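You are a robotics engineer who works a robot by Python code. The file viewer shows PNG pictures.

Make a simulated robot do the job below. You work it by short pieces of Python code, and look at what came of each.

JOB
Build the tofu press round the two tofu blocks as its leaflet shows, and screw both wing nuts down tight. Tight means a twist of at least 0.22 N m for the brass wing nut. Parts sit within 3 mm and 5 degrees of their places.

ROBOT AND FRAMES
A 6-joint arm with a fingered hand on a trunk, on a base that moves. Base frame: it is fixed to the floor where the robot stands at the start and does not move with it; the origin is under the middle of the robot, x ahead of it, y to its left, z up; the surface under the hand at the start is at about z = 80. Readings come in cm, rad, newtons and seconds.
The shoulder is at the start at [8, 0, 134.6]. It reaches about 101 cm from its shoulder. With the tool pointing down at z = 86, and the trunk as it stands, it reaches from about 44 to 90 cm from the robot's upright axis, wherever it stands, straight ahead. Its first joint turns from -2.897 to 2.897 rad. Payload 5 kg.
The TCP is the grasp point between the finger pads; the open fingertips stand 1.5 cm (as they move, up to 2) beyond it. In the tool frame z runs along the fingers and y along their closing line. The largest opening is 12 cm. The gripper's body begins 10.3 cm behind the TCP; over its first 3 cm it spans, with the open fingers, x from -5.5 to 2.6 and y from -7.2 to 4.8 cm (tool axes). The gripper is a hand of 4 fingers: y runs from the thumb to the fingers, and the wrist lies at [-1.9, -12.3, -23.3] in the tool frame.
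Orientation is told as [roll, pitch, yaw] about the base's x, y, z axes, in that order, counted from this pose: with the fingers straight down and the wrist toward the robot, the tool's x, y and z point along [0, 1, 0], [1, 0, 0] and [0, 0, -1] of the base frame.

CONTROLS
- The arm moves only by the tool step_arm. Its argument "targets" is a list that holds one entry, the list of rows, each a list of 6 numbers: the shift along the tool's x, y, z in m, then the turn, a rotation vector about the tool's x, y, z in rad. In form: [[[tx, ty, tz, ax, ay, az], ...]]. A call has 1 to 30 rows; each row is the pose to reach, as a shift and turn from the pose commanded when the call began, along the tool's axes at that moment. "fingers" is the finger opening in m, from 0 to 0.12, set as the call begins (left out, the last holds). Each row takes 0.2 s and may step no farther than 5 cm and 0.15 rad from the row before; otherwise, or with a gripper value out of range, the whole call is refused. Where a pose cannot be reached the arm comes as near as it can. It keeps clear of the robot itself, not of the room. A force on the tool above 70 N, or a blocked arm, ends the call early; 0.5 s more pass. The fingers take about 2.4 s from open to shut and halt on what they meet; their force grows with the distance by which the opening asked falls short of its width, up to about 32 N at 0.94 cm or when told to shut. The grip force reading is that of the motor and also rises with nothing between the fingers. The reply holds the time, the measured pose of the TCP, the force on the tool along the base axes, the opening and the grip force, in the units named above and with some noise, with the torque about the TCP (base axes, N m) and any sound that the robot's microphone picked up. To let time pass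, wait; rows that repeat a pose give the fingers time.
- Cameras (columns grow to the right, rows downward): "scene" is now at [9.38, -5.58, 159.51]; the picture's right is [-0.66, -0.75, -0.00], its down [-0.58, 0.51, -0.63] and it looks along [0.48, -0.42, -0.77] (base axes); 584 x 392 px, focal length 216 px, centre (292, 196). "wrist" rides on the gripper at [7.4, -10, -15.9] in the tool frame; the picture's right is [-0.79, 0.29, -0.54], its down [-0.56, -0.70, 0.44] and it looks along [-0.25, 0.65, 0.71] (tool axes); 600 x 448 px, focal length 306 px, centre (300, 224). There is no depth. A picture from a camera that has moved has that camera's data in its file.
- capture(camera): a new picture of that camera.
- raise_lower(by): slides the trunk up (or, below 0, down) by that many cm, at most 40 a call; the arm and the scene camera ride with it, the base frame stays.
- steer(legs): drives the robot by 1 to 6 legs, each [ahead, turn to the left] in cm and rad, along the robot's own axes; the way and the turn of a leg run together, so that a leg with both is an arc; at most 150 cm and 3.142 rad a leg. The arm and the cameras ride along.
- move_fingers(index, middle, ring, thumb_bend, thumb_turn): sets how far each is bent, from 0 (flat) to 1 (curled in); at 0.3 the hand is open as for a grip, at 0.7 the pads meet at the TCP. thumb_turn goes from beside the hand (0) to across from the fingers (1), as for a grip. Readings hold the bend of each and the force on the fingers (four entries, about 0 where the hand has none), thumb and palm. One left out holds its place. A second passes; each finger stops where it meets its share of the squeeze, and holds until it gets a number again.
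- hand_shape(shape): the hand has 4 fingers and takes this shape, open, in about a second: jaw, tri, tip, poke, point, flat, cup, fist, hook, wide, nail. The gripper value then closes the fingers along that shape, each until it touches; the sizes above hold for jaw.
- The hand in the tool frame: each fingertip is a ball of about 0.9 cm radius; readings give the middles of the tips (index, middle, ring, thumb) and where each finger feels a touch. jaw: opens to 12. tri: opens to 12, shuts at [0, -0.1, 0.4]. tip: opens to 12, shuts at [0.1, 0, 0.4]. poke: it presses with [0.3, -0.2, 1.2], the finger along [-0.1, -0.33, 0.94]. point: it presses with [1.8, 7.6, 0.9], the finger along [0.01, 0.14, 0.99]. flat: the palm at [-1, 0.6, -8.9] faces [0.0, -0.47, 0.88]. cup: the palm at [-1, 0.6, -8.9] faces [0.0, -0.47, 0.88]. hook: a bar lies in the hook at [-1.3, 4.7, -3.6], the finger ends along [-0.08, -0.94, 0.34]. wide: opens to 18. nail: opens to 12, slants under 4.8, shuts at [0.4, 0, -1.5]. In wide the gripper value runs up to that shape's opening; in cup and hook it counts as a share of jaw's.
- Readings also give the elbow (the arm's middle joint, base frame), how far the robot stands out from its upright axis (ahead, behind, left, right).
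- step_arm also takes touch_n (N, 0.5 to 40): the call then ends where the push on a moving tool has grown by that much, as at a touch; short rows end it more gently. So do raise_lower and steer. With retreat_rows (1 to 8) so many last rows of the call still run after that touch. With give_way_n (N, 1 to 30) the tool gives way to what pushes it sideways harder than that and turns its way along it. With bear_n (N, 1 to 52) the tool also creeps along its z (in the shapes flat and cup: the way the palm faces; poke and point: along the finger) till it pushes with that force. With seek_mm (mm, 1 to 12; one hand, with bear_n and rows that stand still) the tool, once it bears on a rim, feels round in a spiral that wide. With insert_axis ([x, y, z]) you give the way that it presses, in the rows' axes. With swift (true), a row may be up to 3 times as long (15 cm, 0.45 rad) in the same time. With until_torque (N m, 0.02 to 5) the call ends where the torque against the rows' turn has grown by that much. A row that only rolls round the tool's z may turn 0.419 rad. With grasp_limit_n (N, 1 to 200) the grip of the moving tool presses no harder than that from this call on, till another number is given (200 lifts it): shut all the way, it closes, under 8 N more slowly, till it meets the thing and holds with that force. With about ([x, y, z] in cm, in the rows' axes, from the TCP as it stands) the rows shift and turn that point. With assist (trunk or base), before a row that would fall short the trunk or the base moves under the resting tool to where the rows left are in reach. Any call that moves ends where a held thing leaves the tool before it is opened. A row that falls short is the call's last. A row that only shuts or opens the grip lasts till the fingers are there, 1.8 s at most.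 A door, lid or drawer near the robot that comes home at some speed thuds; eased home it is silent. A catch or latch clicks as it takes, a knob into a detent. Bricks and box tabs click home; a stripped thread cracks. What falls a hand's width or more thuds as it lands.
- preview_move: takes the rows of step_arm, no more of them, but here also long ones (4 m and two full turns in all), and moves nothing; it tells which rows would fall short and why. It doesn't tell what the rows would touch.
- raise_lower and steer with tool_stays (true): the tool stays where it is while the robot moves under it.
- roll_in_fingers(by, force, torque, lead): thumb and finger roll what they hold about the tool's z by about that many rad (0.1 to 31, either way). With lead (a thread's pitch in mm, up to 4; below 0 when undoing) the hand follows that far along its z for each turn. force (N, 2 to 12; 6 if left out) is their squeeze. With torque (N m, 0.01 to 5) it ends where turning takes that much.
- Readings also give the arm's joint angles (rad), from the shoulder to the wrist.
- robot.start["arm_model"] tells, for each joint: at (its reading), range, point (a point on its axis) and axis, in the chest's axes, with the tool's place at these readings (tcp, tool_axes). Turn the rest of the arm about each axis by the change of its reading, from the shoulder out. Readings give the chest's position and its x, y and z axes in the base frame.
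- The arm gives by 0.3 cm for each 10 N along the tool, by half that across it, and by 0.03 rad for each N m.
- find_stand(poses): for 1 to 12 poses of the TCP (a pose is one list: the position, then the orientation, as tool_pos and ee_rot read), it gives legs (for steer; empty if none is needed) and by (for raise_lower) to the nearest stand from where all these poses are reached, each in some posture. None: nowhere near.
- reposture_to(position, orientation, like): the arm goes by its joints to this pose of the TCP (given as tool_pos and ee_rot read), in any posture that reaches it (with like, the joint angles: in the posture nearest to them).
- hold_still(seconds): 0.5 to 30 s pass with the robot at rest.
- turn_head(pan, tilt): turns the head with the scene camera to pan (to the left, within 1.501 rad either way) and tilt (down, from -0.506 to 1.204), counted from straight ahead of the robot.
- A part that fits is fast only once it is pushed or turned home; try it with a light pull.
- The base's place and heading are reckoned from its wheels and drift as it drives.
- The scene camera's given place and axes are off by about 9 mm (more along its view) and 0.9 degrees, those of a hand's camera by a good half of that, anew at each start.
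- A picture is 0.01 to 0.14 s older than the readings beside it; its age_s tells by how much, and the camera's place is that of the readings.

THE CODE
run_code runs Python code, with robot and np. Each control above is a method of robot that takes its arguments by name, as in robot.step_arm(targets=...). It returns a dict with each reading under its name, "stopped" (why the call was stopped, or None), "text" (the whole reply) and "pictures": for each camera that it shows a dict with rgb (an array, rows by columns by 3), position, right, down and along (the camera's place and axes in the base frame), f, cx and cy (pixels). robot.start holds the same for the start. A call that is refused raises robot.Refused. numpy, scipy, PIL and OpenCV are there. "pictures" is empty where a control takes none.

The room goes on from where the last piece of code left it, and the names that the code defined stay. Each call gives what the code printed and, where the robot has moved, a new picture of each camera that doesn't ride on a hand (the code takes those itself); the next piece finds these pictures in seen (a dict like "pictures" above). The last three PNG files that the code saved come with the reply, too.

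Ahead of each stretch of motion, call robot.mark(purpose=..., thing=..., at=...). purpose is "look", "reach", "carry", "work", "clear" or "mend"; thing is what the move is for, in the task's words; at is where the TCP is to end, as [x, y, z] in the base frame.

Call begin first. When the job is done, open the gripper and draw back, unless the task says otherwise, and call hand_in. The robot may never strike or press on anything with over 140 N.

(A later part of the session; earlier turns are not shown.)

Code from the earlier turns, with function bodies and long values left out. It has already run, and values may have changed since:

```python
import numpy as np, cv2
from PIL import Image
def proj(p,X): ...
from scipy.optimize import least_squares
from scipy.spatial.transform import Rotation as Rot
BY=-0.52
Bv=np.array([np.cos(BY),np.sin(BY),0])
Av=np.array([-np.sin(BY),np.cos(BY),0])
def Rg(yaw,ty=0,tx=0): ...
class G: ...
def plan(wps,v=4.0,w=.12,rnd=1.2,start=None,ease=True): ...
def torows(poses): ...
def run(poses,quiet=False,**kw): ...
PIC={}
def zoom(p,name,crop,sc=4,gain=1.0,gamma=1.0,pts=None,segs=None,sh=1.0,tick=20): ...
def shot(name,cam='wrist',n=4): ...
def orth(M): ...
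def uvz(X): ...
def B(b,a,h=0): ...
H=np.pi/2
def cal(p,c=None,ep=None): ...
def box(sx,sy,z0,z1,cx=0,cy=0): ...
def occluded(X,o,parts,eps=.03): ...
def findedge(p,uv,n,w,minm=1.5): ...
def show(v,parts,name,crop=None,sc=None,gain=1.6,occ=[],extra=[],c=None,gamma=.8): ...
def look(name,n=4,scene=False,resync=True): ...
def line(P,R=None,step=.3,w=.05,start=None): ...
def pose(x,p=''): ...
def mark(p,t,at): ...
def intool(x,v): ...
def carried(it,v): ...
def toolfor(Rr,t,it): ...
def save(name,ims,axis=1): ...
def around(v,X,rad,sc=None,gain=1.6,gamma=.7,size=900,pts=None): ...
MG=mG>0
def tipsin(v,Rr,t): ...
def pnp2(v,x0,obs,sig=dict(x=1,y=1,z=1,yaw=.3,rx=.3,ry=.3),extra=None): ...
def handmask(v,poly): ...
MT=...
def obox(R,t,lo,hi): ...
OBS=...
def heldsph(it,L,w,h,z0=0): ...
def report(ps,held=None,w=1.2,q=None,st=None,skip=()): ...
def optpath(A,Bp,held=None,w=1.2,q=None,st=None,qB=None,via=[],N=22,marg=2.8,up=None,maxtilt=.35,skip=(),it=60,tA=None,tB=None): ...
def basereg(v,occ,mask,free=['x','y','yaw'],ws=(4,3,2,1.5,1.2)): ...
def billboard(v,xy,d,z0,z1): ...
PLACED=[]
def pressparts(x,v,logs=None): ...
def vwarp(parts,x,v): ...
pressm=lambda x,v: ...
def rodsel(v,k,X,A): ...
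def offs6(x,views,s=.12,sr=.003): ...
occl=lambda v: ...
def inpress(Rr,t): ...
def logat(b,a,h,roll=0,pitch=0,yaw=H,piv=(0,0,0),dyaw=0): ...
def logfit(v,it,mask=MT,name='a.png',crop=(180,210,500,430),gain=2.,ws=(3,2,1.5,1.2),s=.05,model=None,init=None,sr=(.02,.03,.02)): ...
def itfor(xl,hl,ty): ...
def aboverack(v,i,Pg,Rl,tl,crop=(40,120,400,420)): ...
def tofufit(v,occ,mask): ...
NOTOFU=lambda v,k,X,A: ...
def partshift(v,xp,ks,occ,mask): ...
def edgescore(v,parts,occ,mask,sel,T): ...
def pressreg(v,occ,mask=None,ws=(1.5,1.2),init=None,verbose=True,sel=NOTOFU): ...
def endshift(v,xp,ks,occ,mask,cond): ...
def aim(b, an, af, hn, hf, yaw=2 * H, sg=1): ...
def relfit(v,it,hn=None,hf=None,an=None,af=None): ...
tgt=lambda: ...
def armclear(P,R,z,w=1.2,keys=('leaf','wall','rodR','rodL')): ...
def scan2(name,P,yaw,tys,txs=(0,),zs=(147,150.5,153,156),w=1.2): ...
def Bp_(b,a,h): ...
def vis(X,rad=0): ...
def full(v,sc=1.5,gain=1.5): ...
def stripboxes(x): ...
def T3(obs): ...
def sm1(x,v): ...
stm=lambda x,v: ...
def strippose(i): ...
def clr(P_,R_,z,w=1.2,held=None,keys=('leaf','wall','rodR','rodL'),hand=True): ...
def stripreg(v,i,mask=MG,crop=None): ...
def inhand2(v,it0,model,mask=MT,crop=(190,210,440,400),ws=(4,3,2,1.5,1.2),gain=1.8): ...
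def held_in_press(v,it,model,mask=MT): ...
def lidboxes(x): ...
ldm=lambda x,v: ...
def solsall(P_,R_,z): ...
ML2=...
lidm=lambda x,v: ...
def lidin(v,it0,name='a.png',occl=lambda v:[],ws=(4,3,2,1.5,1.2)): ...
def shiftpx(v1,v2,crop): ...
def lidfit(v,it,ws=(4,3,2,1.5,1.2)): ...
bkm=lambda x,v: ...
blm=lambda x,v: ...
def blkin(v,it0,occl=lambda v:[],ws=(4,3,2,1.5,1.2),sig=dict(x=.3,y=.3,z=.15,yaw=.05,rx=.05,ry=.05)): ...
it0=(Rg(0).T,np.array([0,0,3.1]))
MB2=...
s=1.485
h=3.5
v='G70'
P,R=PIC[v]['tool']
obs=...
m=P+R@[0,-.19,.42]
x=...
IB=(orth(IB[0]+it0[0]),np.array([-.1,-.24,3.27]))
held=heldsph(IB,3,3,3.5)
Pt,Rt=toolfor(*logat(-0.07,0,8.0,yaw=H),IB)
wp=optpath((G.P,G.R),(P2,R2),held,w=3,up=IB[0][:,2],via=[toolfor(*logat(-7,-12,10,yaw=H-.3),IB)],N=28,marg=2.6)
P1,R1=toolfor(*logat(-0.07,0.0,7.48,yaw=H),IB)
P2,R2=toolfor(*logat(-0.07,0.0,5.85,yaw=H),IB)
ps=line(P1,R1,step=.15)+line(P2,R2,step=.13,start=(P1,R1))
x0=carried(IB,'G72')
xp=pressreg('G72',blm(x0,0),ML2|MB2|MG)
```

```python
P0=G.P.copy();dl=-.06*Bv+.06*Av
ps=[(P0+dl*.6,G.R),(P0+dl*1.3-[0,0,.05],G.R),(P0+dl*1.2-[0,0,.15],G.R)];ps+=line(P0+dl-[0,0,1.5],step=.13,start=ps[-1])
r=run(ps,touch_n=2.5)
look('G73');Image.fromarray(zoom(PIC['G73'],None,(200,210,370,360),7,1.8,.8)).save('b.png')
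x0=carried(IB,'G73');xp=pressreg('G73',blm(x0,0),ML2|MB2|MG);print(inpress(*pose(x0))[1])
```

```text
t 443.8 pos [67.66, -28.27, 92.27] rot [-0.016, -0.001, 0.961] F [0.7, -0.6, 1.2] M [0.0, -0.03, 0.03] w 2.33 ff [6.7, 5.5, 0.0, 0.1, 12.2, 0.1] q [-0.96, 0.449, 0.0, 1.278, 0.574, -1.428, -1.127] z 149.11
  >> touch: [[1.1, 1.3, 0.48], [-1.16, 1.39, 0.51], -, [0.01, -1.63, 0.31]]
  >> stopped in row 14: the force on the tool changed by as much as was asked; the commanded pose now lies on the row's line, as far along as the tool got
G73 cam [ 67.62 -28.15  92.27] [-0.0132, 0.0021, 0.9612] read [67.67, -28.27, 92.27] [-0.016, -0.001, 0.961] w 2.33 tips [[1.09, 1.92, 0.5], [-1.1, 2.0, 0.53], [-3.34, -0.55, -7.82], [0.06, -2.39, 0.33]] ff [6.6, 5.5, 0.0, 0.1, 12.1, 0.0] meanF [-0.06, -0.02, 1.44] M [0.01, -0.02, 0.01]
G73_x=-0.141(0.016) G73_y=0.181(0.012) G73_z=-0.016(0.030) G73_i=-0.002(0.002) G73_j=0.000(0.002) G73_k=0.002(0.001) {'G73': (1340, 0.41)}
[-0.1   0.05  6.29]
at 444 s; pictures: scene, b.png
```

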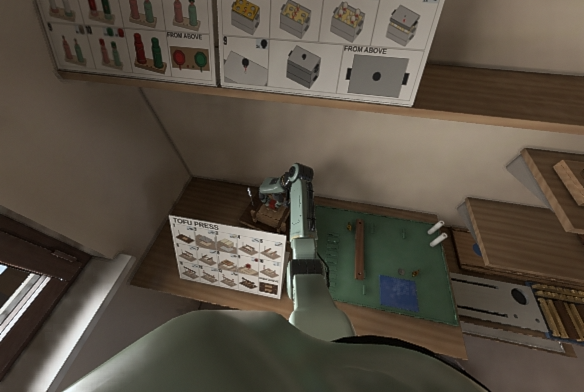

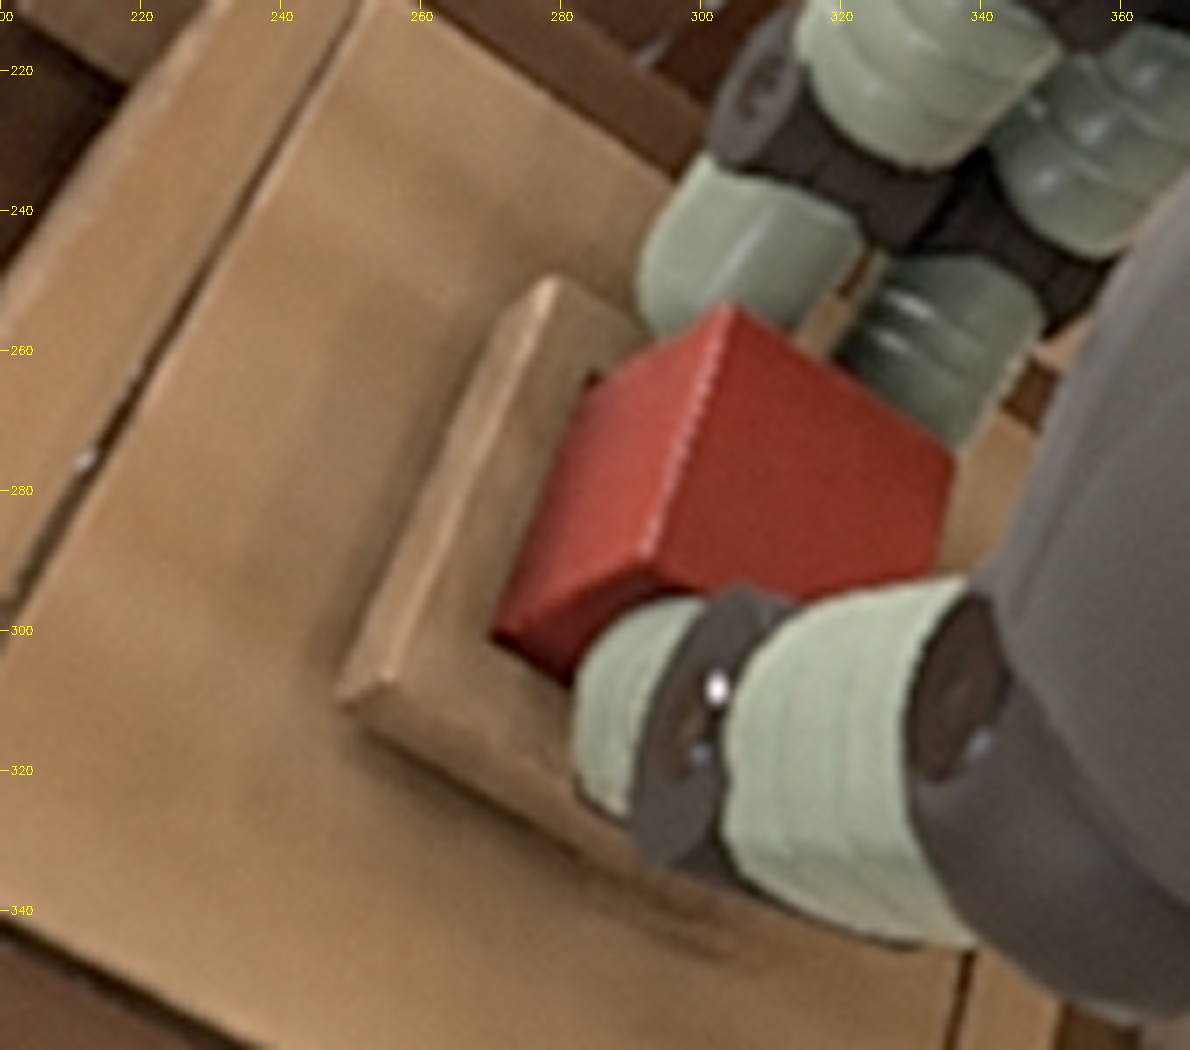

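```python
Xs=np.array([43,-96.5,86.]);print(vis(Xs)[:10])
save('a.png',[around(v,Xs,8,size=600,gain=1.0,gamma=1.2) for v in ('G69','G70','G57')])
save('b.png',[around(v,Xs,8,size=600,gain=1.0,gamma=1.2) for v in ('G22','W4','G58')])
```

```text
[(np.float64(9.3), 'G70'), (np.float64(9.3), 'G69'), (np.float64(7.4), 'G22'), (np.float64(6.3), 'W6'), (np.float64(6.3), 'W5'), (np.float64(6.3), 'W4'), (np.float64(4.7), 'T8'), (np.float64(4.7), 'T13'), (np.float64(4.6), 'T9'), (np.float64(4.6), 'T6')]
at 444 s; pictures: a.png, b.png
```

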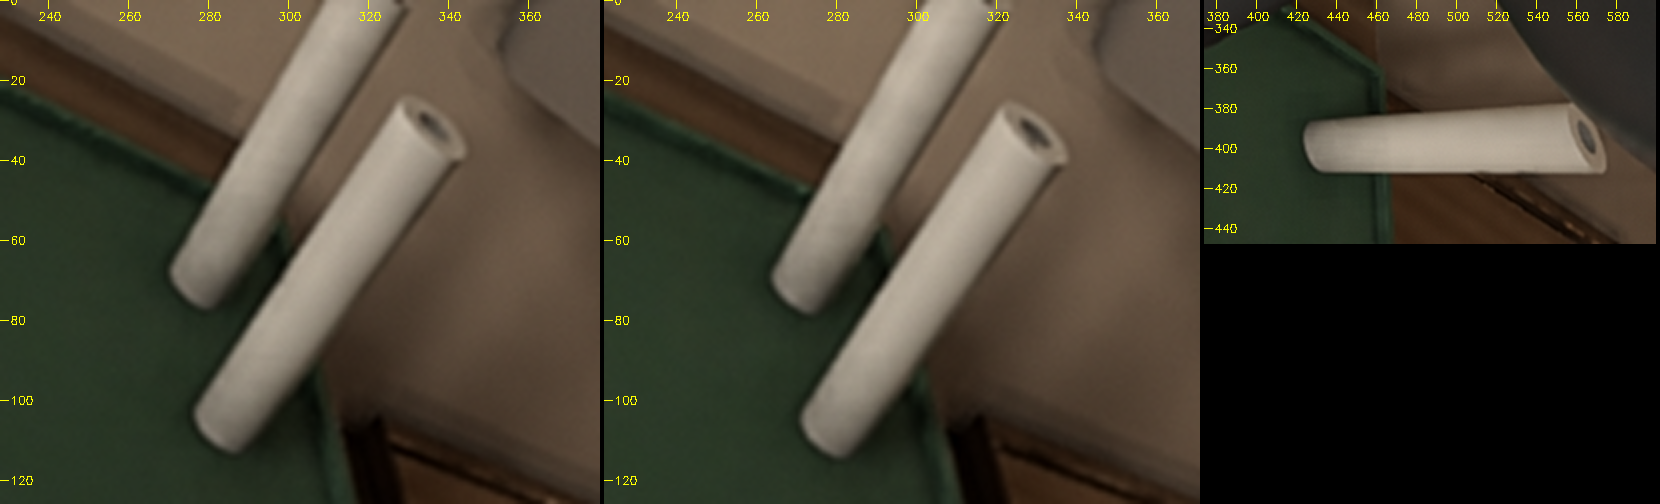

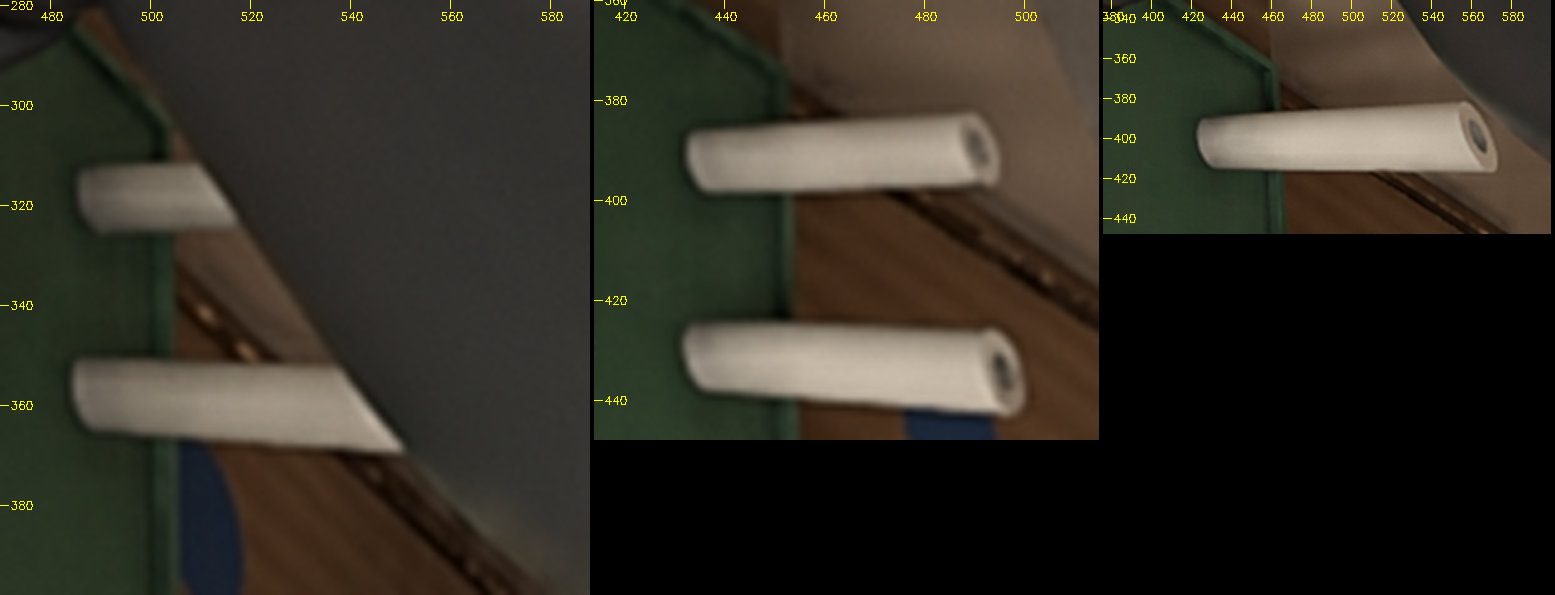

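```python
def circ(R,t,r,z,a0=0,a1=2*np.pi,n=40,c=(0,0)):
    a=np.linspace(a0,a1,n,endpoint=abs(a1-a0)<6.2);X=np.c_[c[0]+r*np.cos(a),c[1]+r*np.sin(a),np.full(n,z)];T=np.c_[-np.sin(a),np.cos(a),np.zeros(n)]
    return np.c_[X@R.T+t,T@R.T]
def cyl(v,R,t,r,z0,z1,top=True,bot=True,ri=None,n=30,side=True,m=.2):
    c=(cal(PIC[v])['position']-t)@R;p0=np.arctan2(c[1],c[0]);d=np.arccos(min(r/np.hypot(c[0],c[1]),1));o=[]
    if side:
        for s in(-1,1):
            z=np.linspace(z0+m,z1-m,n);a=p0+s*d;o.append(np.c_[np.c_[np.full(n,r*np.cos(a)),np.full(n,r*np.sin(a)),z]@R.T+t,np.tile(R[:,2],(n,1))])
    if top: o.append(circ(R,t,r,z1,p0+d,p0+2*np.pi-d,20) if top=='far' else circ(R,t,r,z1,p0,p0+2*np.pi,32))
    if bot: o.append(circ(R,t,r,z0,p0-d,p0+d,24))
    if ri: o.append(circ(R,t,ri,z1,p0,p0+2*np.pi,20))
    return np.vstack(o)
def fitc(model,x0,free,views,masks={},ws=(3,2,1.5,1.2),sig={},verbose=True,minm=2.,extra=None,occl=None,wt={}):
    sg={k:(.15 if k[-3:]=='yaw' or k[-2:] in('rx','ry') else 1.0) for k in free};sg.update(sig);x=dict(x0);cm={v:cal(PIC[v]) for v in views}
    for w in ws:
        ms=[]
        for v in views:
            cam=cm[v];C=model(x,v);X,T=C[:,:3],C[:,3:];uv=proj(cam,X);d=proj(cam,X+.02*T)-uv;n=np.c_[-d[:,1],d[:,0]]/np.maximum(np.linalg.norm(d,axis=1),1e-9)[:,None]
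            ok=(uv[:,0]>3)&(uv[:,0]<2*cam['cx']-4)&(uv[:,1]>3)&(uv[:,1]<2*cam['cy']-4)&((X-cam['position'])@cam['along']>3);m=masks.get(v)
            if m is not None: ii=np.clip(uv.astype(int),0,[599,447]);ok&=~m[ii[:,1],ii[:,0]]
            if occl: ok&=~occluded(X,cam['position'],occl(v))
            I=np.where(ok)[0]
            if len(I)==0: continue
            off,mag=findedge(PIC[v],uv[I],n[I],w,minm);g=mag>0;I=I[g]
            if len(I): ms.append((v,I,uv[I]+n[I]*off[g,None],n[I],np.minimum(mag[g]/12,1)**.5*wt.get(v,1)))
        fs=max(.35,w/5)
        def res_(z,raw=False):
            y=dict(x);y.update(zip(free,z));o=[((proj(cm[v],model(y,v)[I,:3])-p)*n).sum(1)*(1 if raw else wg) for v,I,p,n,wg in ms]
            if raw: return o
            e=np.concatenate(o);e=.5*np.sign(e)*fs*np.sqrt(np.log1p((e/fs)**2))
            return np.r_[e,[(y[k]-x0[k])/sg[k] for k in free],extra(y) if extra else []]
        r=least_squares(res_,[x[k] for k in free],max_nfev=30,x_scale=[sg[k] for k in free]);rr=res_(r.x,True);x.update(zip(free,r.x))
    if verbose:
        sd=np.sqrt(np.diag(np.linalg.pinv(r.jac.T@r.jac)));print(' '.join('%s=%.3f(%.3f)'%(k,x[k],s) for k,s in zip(free,sd) if '_' not in k),{m[0]:(len(e),round(float(np.median(np.abs(e))),2)) for e,m in zip(rr,ms)})
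    return x
def voff(x,v): return np.array([x.get('%s_%s'%(v,k),0) for k in 'xyz'])
def offs3(x,views,s=.12):
    x=dict(x);sg={}
    for v in views:
        for k in 'xyz': x.setdefault('%s_%s'%(v,k),0.);sg['%s_%s'%(v,k)]=s
    return x,list(sg),sg
def showc(v,C,name=None,parts=[],**kw): return show(v,parts,name,extra=[C[:,:3]],**kw)
I3=np.eye(3)
slm2=lambda x,v:np.vstack([cyl(v,I3,np.array([x['%dx'%k],x['%dy'%k],x['z']])+voff(x,v),x['r'],0,x['L'],ri=x['ri']) for k in(1,2)])
sl={'1x':45.72,'1y':-97.48,'2x':40.21,'2y':-95.51,'z':80.86,'r':.9,'ri':.45,'L':9.7}
vs=['G69','G70','G57','G58','G22','W4','W5'];x,ks,s2=offs3(sl,vs);s2.update(z=.04,r=.1,ri=.1)
x=fitc(slm2,x,list(sl)+ks,vs,{'G22':MG|MT,'G57':MG&(np.arange(448)[:,None]<376),'W4':None},ws=(4,3,2,1.5,1.2),sig=s2);sl={k:float(x[k]) for k in sl};print({v:voff(x,v).round(2).tolist() for v in vs})
save('a.png',[showc(v,slm2(x,v),gain=1.0,gamma=1,sc=5) for v in ('G69','G58')])
```

```text
1x=45.762(0.052) 1y=-97.645(0.091) 2x=40.181(0.052) 2y=-95.437(0.093) z=80.844(0.037) r=0.949(0.009) ri=0.427(0.027) L=9.720(0.034) {'G69': (192, 0.15), 'G70': (194, 0.17), 'G57': (113, 0.21), 'G58': (135, 0.14), 'G22': (113, 0.19), 'W4': (261, 0.17), 'W5': (254, 0.2)}
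{'G69': [-0.04, -0.04, -0.01], 'G70': [-0.07, -0.03, -0.04], 'G57': [0.08, 0.03, -0.04], 'G58': [0.18, 0.03, -0.04], 'G22': [0.15, 0.03, -0.05], 'W4': [-0.0, 0.04, -0.05], 'W5': [-0.3, -0.05, 0.08]}
at 444 s; pictures: a.png
```

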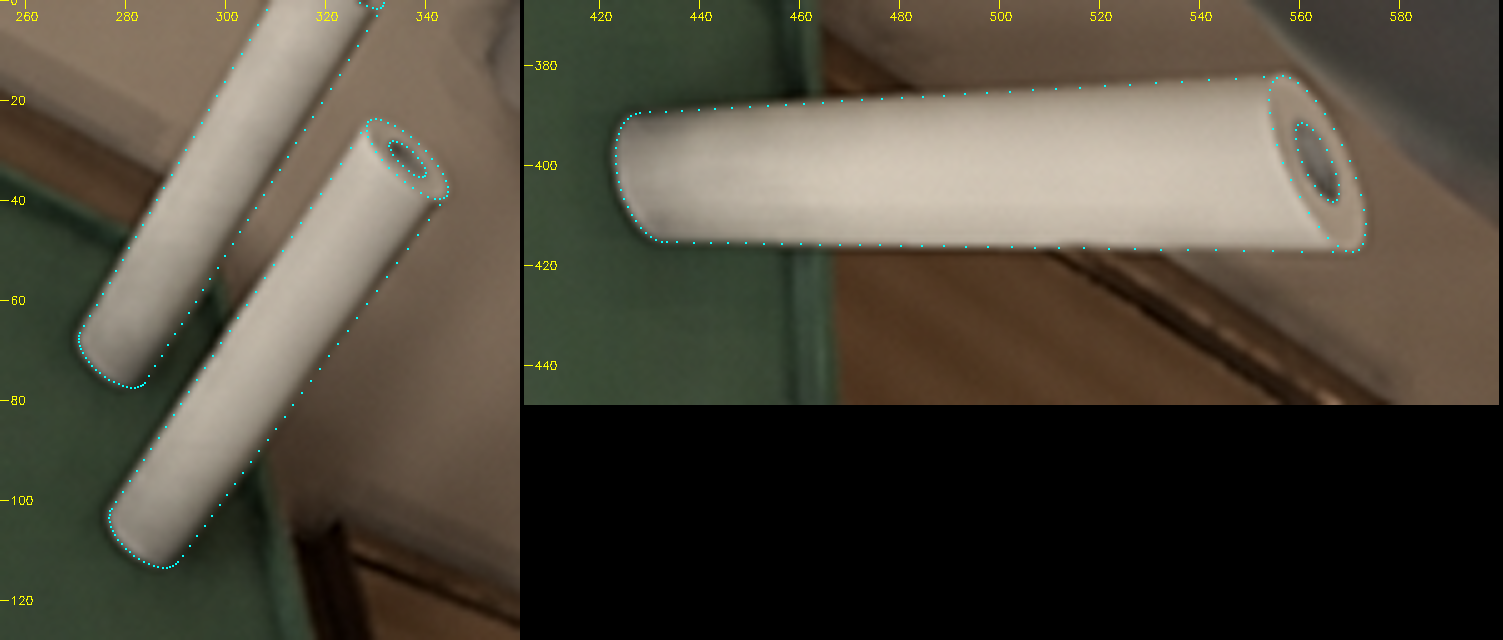

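```python
PLACED.append(('G73',-0.09,0.02,6.2,H,[box(2.97,2.97,0,3.5)]))
OBS['socket']=obox(OBS['stack'][0],OBS['stack'][1],[-2.4,-2.4,0],[2.4,2.4,7.4]);OBS['block']=obox(OBS['stack'][0],OBS['stack'][1],[-1.6,-1.6,0],[1.6,1.6,9.75])
for k in(1,2): OBS['sl%d'%k]=obox(I3,[sl['%dx'%k],sl['%dy'%k],0],[-1,-1,80],[1,1,90.6])
def okz(P_,R_,keys,w=2.5,zs=range(124,157,2),m=1.5):
    o=[]
    for z in zs:
        c=clr(P_,R_,z,w=w,keys=keys)
        if c and min(c[0])>m and (c[1]>1.9 or abs(c[2][0])>1.2) and abs(c[2][6])<2.9: o.append(z)
    return (o[0],o[-1]) if o else None
for yw in np.arange(-2.4,1.3,.3):
    R_=Rg(yw);o=[]
    for k in(2,1): o.append(okz(np.array([sl['%dx'%k],sl['%dy'%k],90.1]),R_,('wall','shelfR','shelfU')+(('sl1',) if k==2 else ())))
    for a in(-11.83,11.83):
        for h in(23.5,9.2): o.append(okz(B(0,a,h),R_,('wall','leaf','shelfU','rodR' if a>0 else 'rodL')))
    print('yaw %.1f'%yw,o)
```

```text
yaw -2.4 [(124, 142), None, None, (152, 156), None, None]
yaw -2.1 [(124, 148), None, None, (150, 156), None, None]
yaw -1.8 [(124, 154), (124, 144), None, (152, 156), (146, 148), (132, 134)]
yaw -1.5 [(124, 156), (124, 148), (154, 156), (152, 156), (146, 156), (140, 144)]
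yaw -1.2 [None, (124, 150), (146, 156), (152, 156), (140, 156), (144, 152)]
yaw -0.9 [None, (124, 148), (142, 156), (152, 156), (134, 156), (146, 156)]
yaw -0.6 [None, (124, 144), (138, 156), (150, 156), (136, 156), (148, 156)]
yaw -0.3 [None, None, (138, 156), (140, 156), (138, 156), (150, 156)]
yaw -0.0 [None, None, (138, 156), (124, 156), (138, 156), (150, 156)]
yaw 0.3 [None, None, (138, 156), (124, 156), (138, 156), (152, 156)]
yaw 0.6 [None, None, (140, 156), (126, 156), (140, 156), (150, 156)]
yaw 0.9 [None, None, (144, 156), (130, 156), (142, 156), (148, 156)]
yaw 1.2 [None, None, (150, 156), (136, 156), (140, 156), (144, 152)]
at 444 s; pictures: none, as the robot has not moved
```

```python
save('a.png',[zoom(PIC['G55'],None,(405,365,460,410),14,1.5,.9),zoom(PIC['G62'],None,(345,125,390,170),14,1.8,.9)])
for k,yw in ((2,-1.5),(2,-1.2),(2,-.9),(1,-1.2),(1,-1.0)):
    for g in (.9,2.0):
        print(k,yw,g,clr(np.array([sl['%dx'%k],sl['%dy'%k],90.57-g+.45]),Rg(yw),149.1,w=3,keys=('wall','shelfR','shelfU','sl%d'%(3-k))),clr(np.array([sl['%dx'%k],sl['%dy'%k],94]),Rg(yw),149.1,w=3,keys=('wall','shelfR','shelfU'))[0])
for a,yws in ((-11.83,(-.3,0,.3,.6)),(11.83,(-1.0,-.8,-.6,.9))):
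    for yw in yws: print(a,yw,[clr(B(0,a,h),Rg(yw),149.1,w=2.5,keys=('wall','leaf','shelfU','logR','logL','block'))[:2] for h in (23.5,9.2,8.2)])
```

```text
2 -1.5 0.9 ([12.2, 3.4, 21.2, 2.1], 35.2, array([-0.07,  0.63,  0.  ,  0.9 , -0.32, -0.96,  0.55])) [12.2, 3.4, 18.4]
2 -1.5 2.0 ([12.2, 3.4, 21.0, 2.0], 35.4, array([-0.07,  0.64,  0.  ,  0.85, -0.33, -0.92,  0.57])) [12.2, 3.4, 18.4]
2 -1.2 0.9 ([12.0, 3.0, 22.3, 1.3], 34.8, array([-0.01,  0.62,  0.  ,  0.92, -0.06, -0.9 ,  0.1 ])) [12.0, 3.0, 18.4]
2 -1.2 2.0 ([12.0, 3.0, 22.1, 1.2], 35.0, array([-0.01,  0.63,  0.  ,  0.88, -0.06, -0.86,  0.11])) [12.0, 3.0, 18.4]
2 -0.9 0.9 ([11.6, 3.1, 22.1, 0.7], 35.8, array([ 0.05,  0.66,  0.  ,  0.86,  0.21, -0.9 , -0.36])) [11.6, 3.1, 18.4]
2 -0.9 2.0 ([11.6, 3.1, 21.8, 0.6], 36.1, array([ 0.05,  0.66,  0.  ,  0.81,  0.22, -0.86, -0.37])) [11.6, 3.1, 18.4]
1 -1.2 0.9 ([6.0, 3.0, 14.0, 2.6], 40.9, array([-0.07,  0.84,  0.  ,  0.5 , -0.13, -0.7 ,  0.22])) [6.0, 3.0, 16.3]
1 -1.2 2.0 None [6.0, 3.0, 16.3]
1 -1.0 0.9 ([5.7, 3.0, 13.4, 2.1], 41.7, array([-0.03,  0.87,  0.  ,  0.44,  0.09, -0.67, -0.15])) [5.7, 3.0, 16.1]
1 -1.0 2.0 None [5.7, 3.0, 16.1]
-11.83 -0.3 [([13.2, 9.9, 6.1, 16.4, 22.1, 14.9], 15.6), ([13.2, 3.1, 20.4, 3.5, 14.7, 7.1], 12.6), ([13.2, 2.5, 21.4, 2.9, 14.4, 6.9], 12.5)]
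-11.83 0 [([12.3, 10.6, 6.1, 16.4, 21.8, 14.6], 16.9), ([12.3, 3.3, 20.4, 3.2, 14.1, 6.3], 13.6), ([12.3, 3.2, 21.4, 2.6, 13.8, 6.0], 13.5)]
-11.83 0.3 [([11.8, 11.0, 6.1, 16.3, 21.7, 14.5], 18.8), ([11.8, 3.0, 20.4, 3.0, 13.7, 5.7], 15.5), ([11.8, 2.9, 21.4, 2.4, 13.2, 5.4], 15.4)]
-11.83 0.6 [([11.7, 11.2, 6.1, 16.3, 21.7, 14.5], 21.0), ([11.7, 5.3, 20.4, 3.0, 13.5, 5.5], 17.9), ([11.8, 5.2, 21.4, 2.4, 13.0, 5.1], 17.8)]
11.83 -1.0 [([7.6, 9.7, 6.1, 22.0, 16.4, 14.8], 11.3), ([7.6, 3.6, 20.3, 13.7, 3.4, 5.8], 11.2), ([7.6, 3.2, 20.2, 13.3, 2.8, 5.4], 11.2)]
11.83 -0.8 [([7.5, 8.9, 6.1, 22.3, 16.5, 15.0], 11.6), ([7.5, 2.7, 20.4, 13.9, 3.6, 6.0], 11.4), ([7.5, 2.1, 21.4, 13.5, 3.1, 5.6], 11.4)]
11.83 -0.6 [([7.5, 8.3, 6.1, 22.5, 16.6, 15.2], 12.2), ([7.5, 2.1, 20.4, 14.2, 4.0, 6.3], 11.8), ([7.5, 1.5, 21.4, 13.8, 3.5, 5.9], 11.8)]
11.83 0.9 [([6.6, 8.0, 6.1, 21.8, 16.3, 14.6], 20.1), ([6.6, 2.8, 18.9, 13.9, 3.1, 6.0], 19.5), ([6.6, 2.6, 18.8, 13.5, 2.5, 5.7], 19.6)]
at 444 s; pictures: a.png
```

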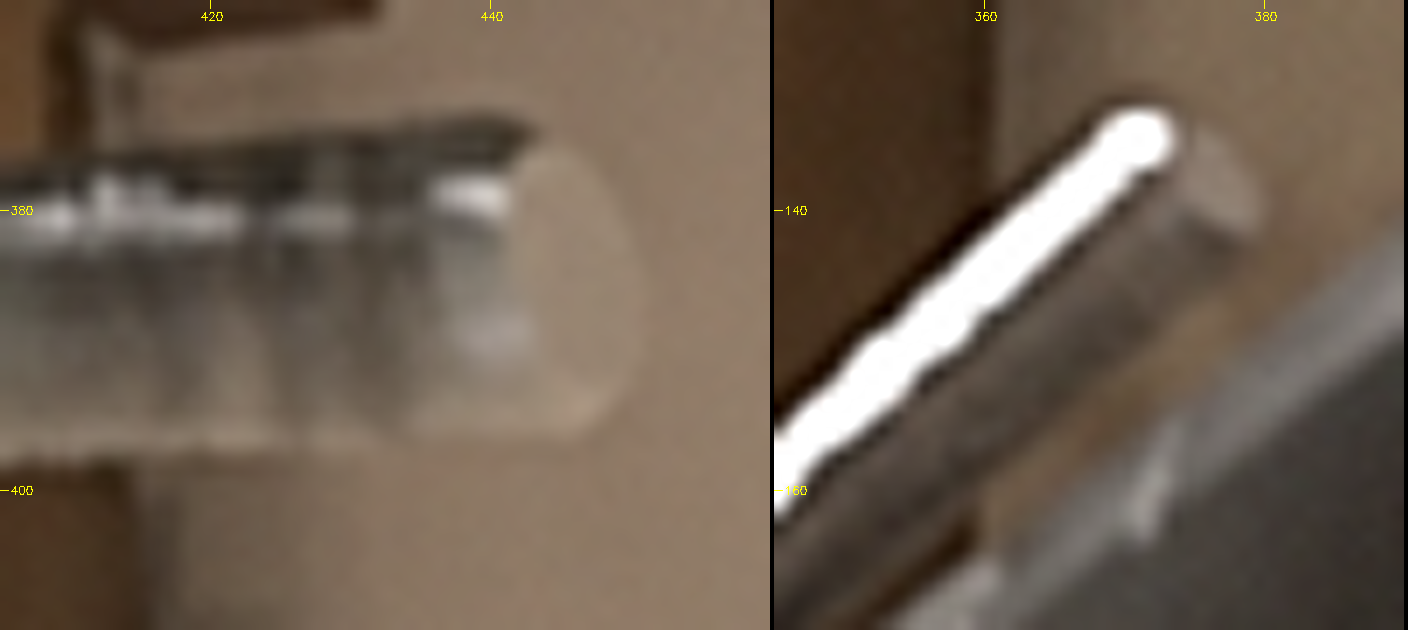

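```python
def slpos(k): return np.array([sl['%dx'%k],sl['%dy'%k],sl['z']])
RgL=Rg(-1.55);GD=1.2;Pg=slpos(2)+[0,0,sl['L']-GD]-RgL@[0,.19,.45]
A=(G.P+[0,0,2.3],G.R);Bp=(Pg+[0,0,4.5],RgL)
wp=optpath(A,Bp,None,w=3.6,via=[(B(5,-12,16.5),Rg(BY+1.1))],N=28,marg=2.8)
p0=[(G.P,G.R)]*1+line(G.P+[0,0,1.0],step=.5)
ps=p0+plan(wp+[(Pg+[0,0,2.7],RgL)],4,.135,1.0,start=p0[-1]);print(report(ps,None,w=3.6));print(np.round([uvz(p[0]) for p in ps],1).tolist())
print(robot.preview_move(targets=[torows(ps[-28:]+[(Pg-[0,0,.3],RgL)])])['text'][:100])
```

```text
opt cost 40.1 pen 0.03
rows 25 mdq 0.12 q4min 0.98 |q6|max 1.49 {'stack': '1.9(row0,hand6)', 'rodR': '2.6(row6,hand1)', 'sl1': '2.8(row24,hand6)', 'sl2': '1.1(row24,hand6)', 'shelfR': '3.7(row24,hand14)', 'leaf': '2.6(row0,arm)', 'logF': '4.0(row0,hand6)', 'logL': '2.9(row0,hand6)', 'logR': '3.3(row0,hand0)', 'socket': '0.7(row0,hand0)', 'block': '-0.2(row1,hand0)'} qend [-0.08  0.63  0.    0.98 -0.34 -1.05  0.59]
True
[[73.2, -1.6, 92.3], [73.2, -1.6, 92.8], [73.2, -1.6, 93.3], [73.4, -2.0, 93.9], [74.2, -4.0, 95.2], [75.5, -7.3, 96.4], [76.6, -10.8, 97.1], [77.2, -14.5, 97.6], [77.6, -18.2, 97.9], [77.8, -22.0, 98.0], [77.8, -25.8, 98.0], [77.7, -29.7, 98.0], [77.5, -33.7, 97.9], [77.2, -37.6, 97.7], [76.8, -41.5, 97.5], [76.4, -45.4, 97.3], [76.0, -49.3, 97.0], [75.5, -53.1, 96.7], [74.9, -56.9, 96.4], [74.4, -60.8, 96.1], [73.8, -64.5, 95.7], [73.1, -68.3, 95.2], [72.5, -71.9, 94.4], [72.1, -73.9, 93.2], [72.0, -74.1, 92.5]]
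every row is in reach
fingertips at the last pose, as now bent (base frame): [[41.5, -97.3, 88.6], [
at 444 s; pictures: scene
```

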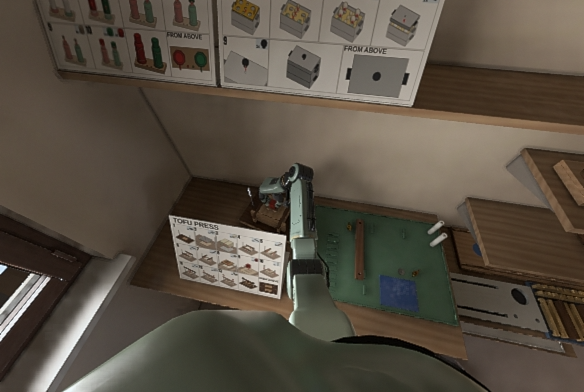

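```python
A=(G.P+[0,0,3.2],G.R);Bp=(Pg+[0,0,5.3],RgL)
wp=optpath(A,Bp,None,w=3.6,via=[(B(5,-12,16.5),Rg(BY+1.1))],N=28,marg=3.0)
p0=[(G.P,G.R)]*1+line(G.P+[0,0,1.2],step=.6)
ps=p0+plan(wp+[(Pg+[0,0,3.2],RgL)],4,.135,1.0,start=p0[-1]);assert report(ps,None,w=3.6)
mark('clear','red block',ps[3][0])
r=run(ps[:4],fingers=.04);assert not r['stopped']
p=shot('G74','wrist',2);p['ep']=G.ep;p['r']=G.last
mark('reach','first sleeve',Pg)
r=run(ps[4:],fingers=.032)
look('G75');save('b.png',[full('G74'),full('G75',gain=1.1)])
```

```text
opt cost 40.0 pen 0.06
rows 26 mdq 0.11 q4min 0.99 |q6|max 1.50 {'stack': '1.9(row0,hand6)', 'rodR': '2.9(row7,hand1)', 'sl1': '3.0(row25,hand6)', 'sl2': '1.5(row25,hand6)', 'shelfR': '3.7(row25,hand14)', 'wall': '4.0(row10,hand14)', 'leaf': '2.6(row0,arm)', 'logF': '4.0(row0,hand6)', 'logL': '2.9(row0,hand6)', 'logR': '3.3(row0,hand0)', 'socket': '0.7(row0,hand0)', 'block': '-0.2(row1,hand0)'} qend [-0.08  0.63  0.    0.99 -0.34 -1.06  0.58]
t 446.5 pos [67.78, -28.28, 93.48] rot [-0.008, 0.0, 0.962] F [0.5, -0.1, -0.3] M [0.0, -0.02, -0.01] w 3.96 ff [0.0, 0.0, 0.0, 0.1, 0.1, 0.0] q [-0.956, 0.454, 0.0, 1.302, 0.578, -1.457, -1.11] z 149.16
t 451.2 pos [40.15, -95.68, 92.72] rot [-0.003, 0.011, -1.547] F [-0.1, -0.4, -0.2] M [0.01, 0.0, -0.04] w 3.15 ff [0.0, 0.0, 0.0, 0.0, 0.0, 0.0] q [-0.075, 0.641, 0.0, 0.963, -0.335, -1.056, 0.581] z 149.15
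G75 cam [ 40.16 -95.7   92.6 ] [-0.0046, 0.01, -1.5476] read [40.17, -95.63, 92.68] [-0.006, 0.008, -1.546] w 3.15 tips [[1.14, 2.45, 0.42], [-1.16, 2.48, 0.48], [-3.32, -0.79, -6.5], [0.02, -2.57, 0.4]] ff [0.1, 0.0, 0.0, 0.1, 0.0, 0.0] meanF [0.28, 0.09, 0.36] M [-0.02, 0.0, 0.01]
at 452 s; pictures: scene, b.png
```

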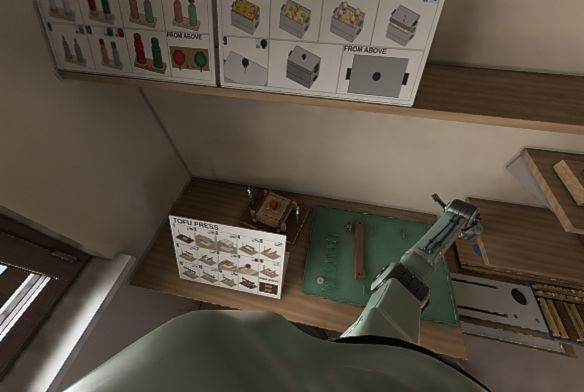

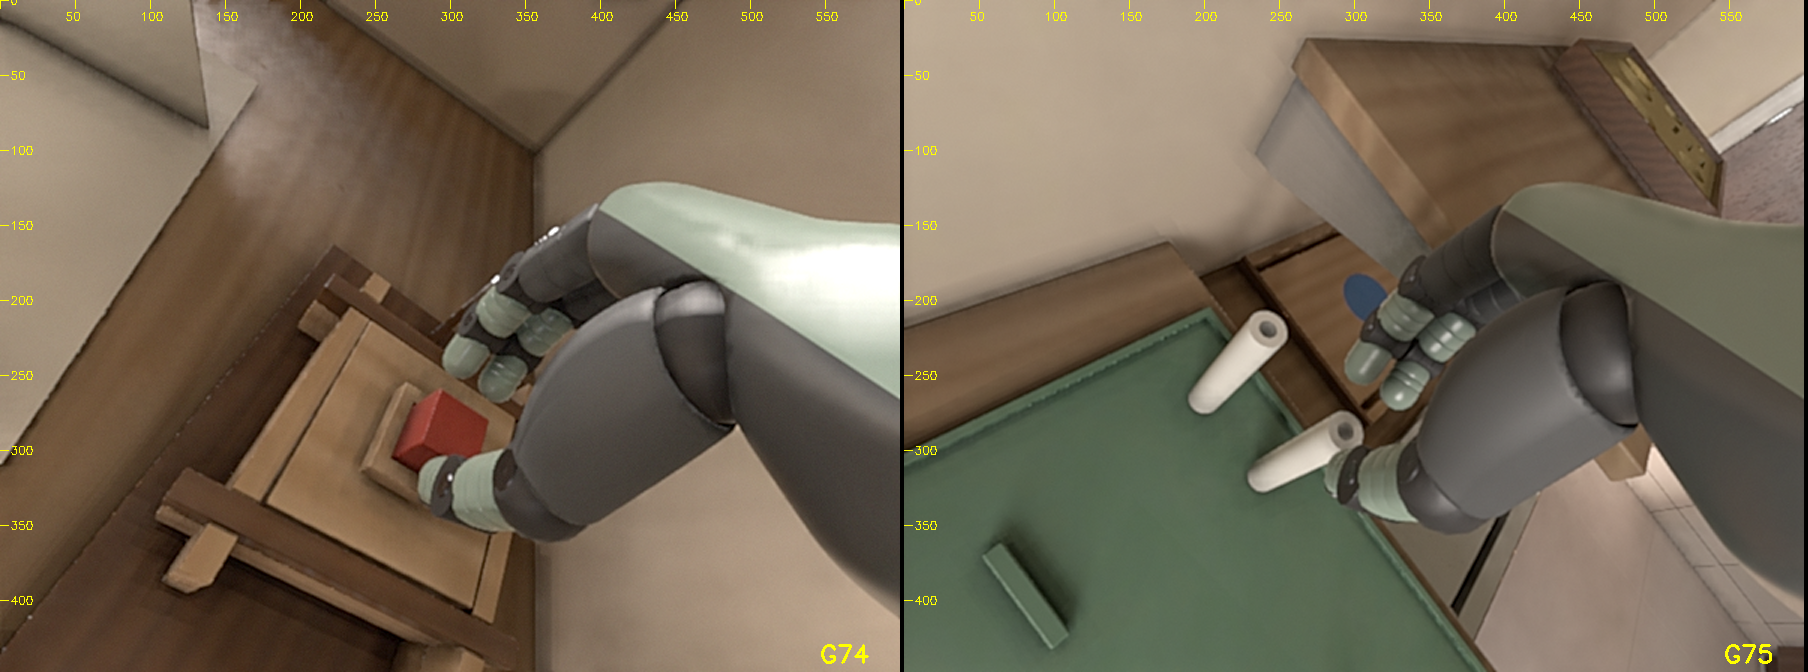

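```python
MTH=handmask(0,[(277,318),(283,302),(294,294),(302,292),(314,293),(336,288),(342,268),(360,230),(400,190),(600,140),(600,420),(490,292),(440,325),(398,352),(372,362),(345,356),(325,356),(298,346),(277,332)])
vs2=vs+['G75'];x,ks,s2=offs3(sl,vs2);s2.update(z=.04,r=.1,ri=.1)
x=fitc(slm2,x,list(sl)+ks,vs2,{'G22':MG|MT,'G57':MG&(np.arange(448)[:,None]<376),'G75':MTH},ws=(4,3,2,1.5,1.2),sig=s2);sl={k:float(x[k]) for k in sl};d=voff(x,'G75');print(d)
showc('G75',slm2(x,'G75'),'a.png',gain=1.0,gamma=1,sc=7)
print(((slpos(2)+d+[0,0,sl['L']])-G.P)@G.R)
```

```text
1x=45.778(0.047) 1y=-97.727(0.076) 2x=40.205(0.047) 2y=-95.534(0.075) z=80.827(0.036) r=0.956(0.008) ri=0.428(0.019) L=9.742(0.031) {'G69': (194, 0.15), 'G70': (191, 0.16), 'G57': (135, 0.16), 'G58': (136, 0.14), 'G22': (114, 0.21), 'W4': (262, 0.18), 'W5': (254, 0.2), 'G75': (246, 0.19)}
[ 0.04 -0.07  0.01]
[ 0.1  -0.07  2.02]
at 452 s; pictures: a.png
```

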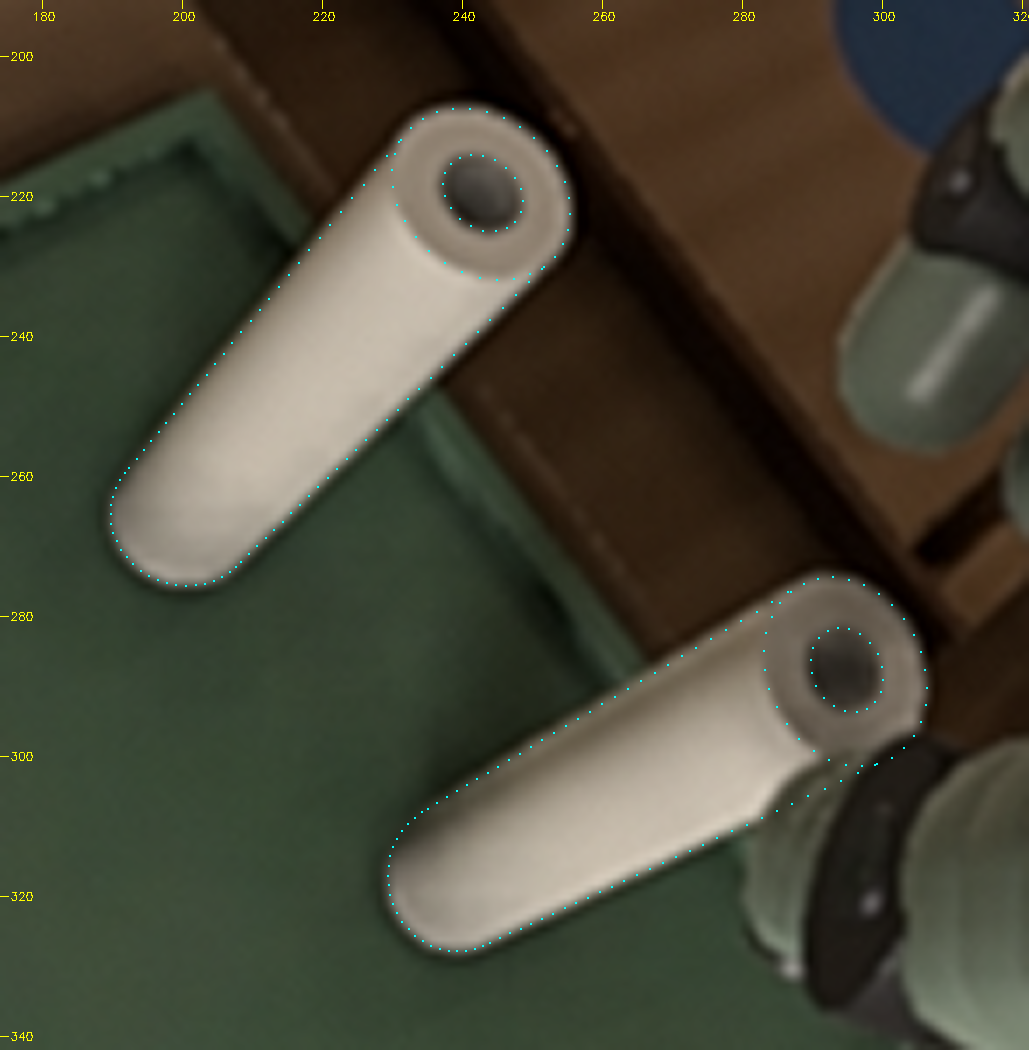

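```python
GD=1.3;Pg=slpos(2)+d+[0,0,sl['L']-GD]-RgL@[0,.15,.45]
P0=Pg+[0,0,2.2]
r=run(line(P0,RgL,step=.35)+line(Pg,RgL,step=.5,start=(P0,RgL)),touch_n=2.5);assert not r['stopped']
r=run([(G.P,G.R)]*2,fingers=0.0,grasp_limit_n=10);print(r['fingertips'])
mark('carry','first sleeve',B(0,-11.83,8.9))
P0=G.P.copy();r=run(line(P0+[0,0,2.0],step=.7))
look('G76');Image.fromarray(zoom(PIC['G76'],None,(210,220,370,350),7,1.2,.9)).save('b.png')
```

```text
t 453.7 pos [40.33, -95.24, 89.63] rot [0.002, -0.001, -1.547] F [0.3, 0.6, 0.1] M [0.01, -0.02, 0.0] w 3.15 ff [0.0, 0.0, 0.0, 0.1, 0.0, 0.0] q [-0.08, 0.637, 0.0, 0.88, -0.36, -0.962, 0.627] z 149.15
t 455.2 pos [40.32, -95.24, 89.64] rot [0.002, -0.001, -1.547] F [-0.2, -0.4, 0.0] M [-0.02, 0.0, 0.02] w 0.66 ff [3.1, 3.5, 0.0, 0.1, 6.9, 0.0] q [-0.082, 0.637, 0.0, 0.881, -0.361, -0.963, 0.627] z 149.15
  >> mean force: [0.11, -0.15, 0.23]
  >> touch: [[0.7, 0.61, 0.49], [-0.76, 0.78, 0.55], -, [0.08, -0.83, 0.31]]
[[1.18, 1.09, 0.49], [-1.13, 1.35, 0.51], [-3.25, -0.85, -6.86], [0.12, -1.51, 0.37]]
t 456.3 pos [40.36, -95.33, 91.71] rot [0.002, -0.003, -1.547] F [-0.5, 0.0, 0.2] M [0.0, 0.0, 0.01] w 0.77 ff [3.7, 3.4, 0.0, 0.0, 7.4, 0.0] q [-0.08, 0.625, 0.0, 0.96, -0.346, -1.025, 0.599] z 149.15
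  >> touch: [[0.71, 0.64, 0.54], [-0.66, 0.71, 0.48], -, [0.07, -0.78, 0.3]]
G76 cam [ 40.39 -95.41  91.84] [0.0029, -0.0002, -1.5454] read [40.36, -95.33, 91.71] [0.002, -0.001, -1.547] w 0.77 tips [[1.18, 1.09, 0.49], [-1.2, 1.26, 0.5], [-3.32, -0.48, -7.79], [0.06, -1.52, 0.34]] ff [3.6, 3.5, 0.0, 0.0, 7.3, 0.0] meanF [-0.03, 0.01, -0.12] M [-0.02, -0.04, 0.0]
at 457 s; pictures: scene, b.png
```

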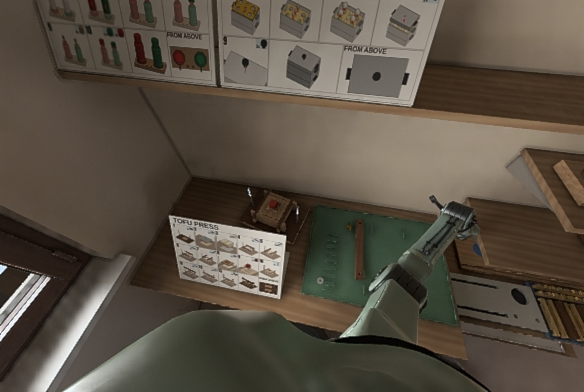

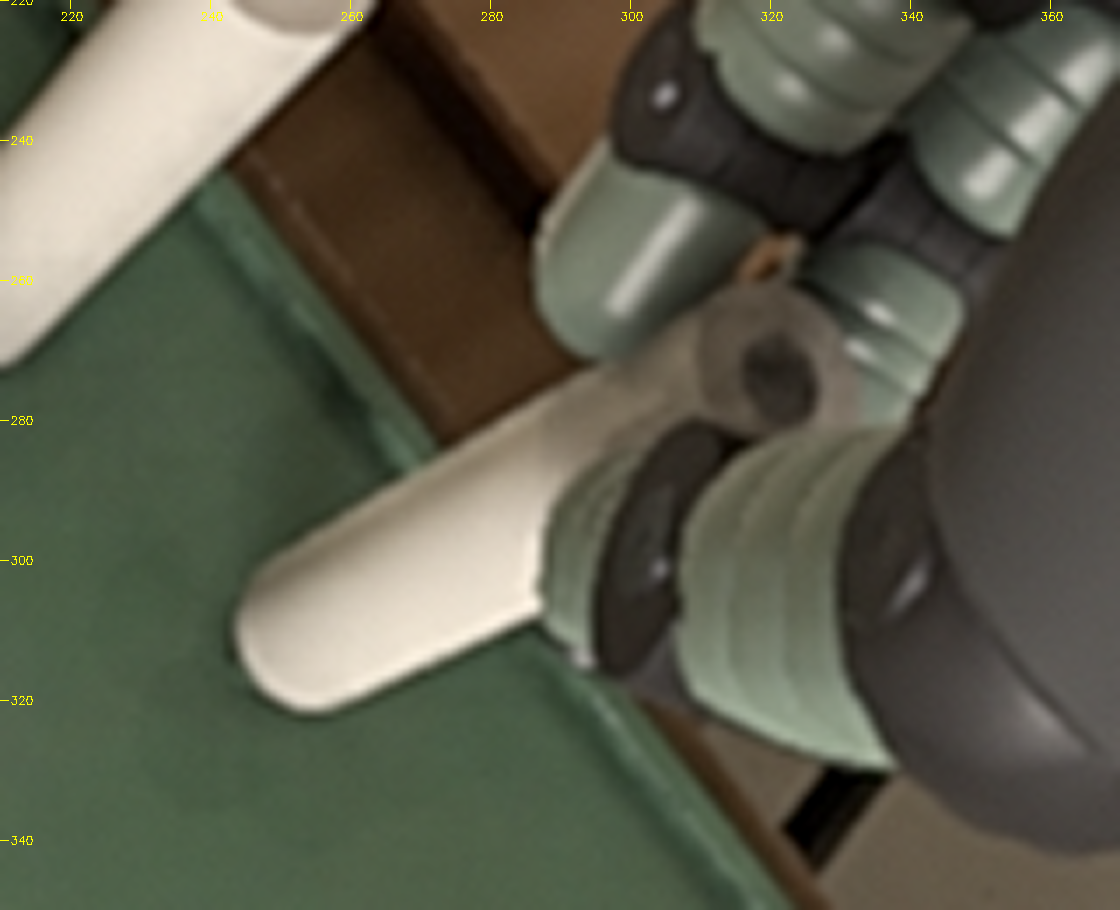

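```python
MTS=handmask(0,[(285,305),(288,290),(298,283),(304,281),(311,278.5),(318,281),(326,280),(338,279),(343,266),(360,230),(400,190),(600,140),(600,420),(490,292),(440,320),(398,345),(365,345),(345,336),(325,332),(298,322),(285,310)]) if False else handmask(0,[(285,305),(288,290),(298,283),(304,281),(311,278),(318,281),(326,280),(338,279),(343,266),(360,230),(400,190),(600,140),(600,420),(490,292),(440,320),(398,345),(365,345),(345,336),(325,332),(298,322),(285,310)])
MTS|=handmask(0,[(285,255),(293,273),(312,262),(318,240),(296,238)])
S5=['x','y','z','rx','ry']
def slm(x,v): R,t=pose(x);return cyl(v,R,t,sl['r'],0,sl['L'],ri=sl['ri'],top='far')
def gripc(v):
    r=PIC[v]['r'];ts=np.array([r['fingertips'][i] for i in(0,1,3)]);rr=np.array([.88-.13,.88-.13,.97-.22])+sl['r']
    return least_squares(lambda c:np.linalg.norm(ts[:,:2]-c,axis=1)-rr,[0,0]).x
def slin(v,it0,gc=None,ws=(5,4,3,2,1.5,1.2),sz=.12,occl=None,sr=.06):
    x0=carried(it0,v);P,R=PIC[v]['tool'];gc=gripc(v) if gc is None else gc;m=P+R@[gc[0],gc[1],.45]
    x=fitc(slm,x0,S5,[v],{v:MTS},ws=ws,sig=dict(x=.6,y=.6,z=sz,rx=sr,ry=sr),extra=lambda y:((m-pose(y)[1])@pose(y)[0])[:2]/.05,occl=occl)
    it=intool(x,v);print('gc',gc,'axis in tool',it[0][:,2].round(3),'bottom',it[1],'top',it[1]+it[0][:,2]*sl['L']);return x,it
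it0=(Rg(0).T,np.array([0,0,.45+sl['L']-1.4]))
x,IV=slin('G76',it0);showc('G76',slm(x,'G76'),'a.png',gain=1.2,gamma=.9,sc=9);
```

```text
x=40.419(0.053) y=-95.503(0.056) z=82.954(0.070) rx=0.013(0.008) ry=-0.004(0.007) {'G76': (90, 0.27)}
gc [-0.11  0.07] axis in tool [-0.01 -0.   -1.  ] bottom [0.   0.09 8.88] top [-0.1   0.05 -0.86]
at 457 s; pictures: a.png
```

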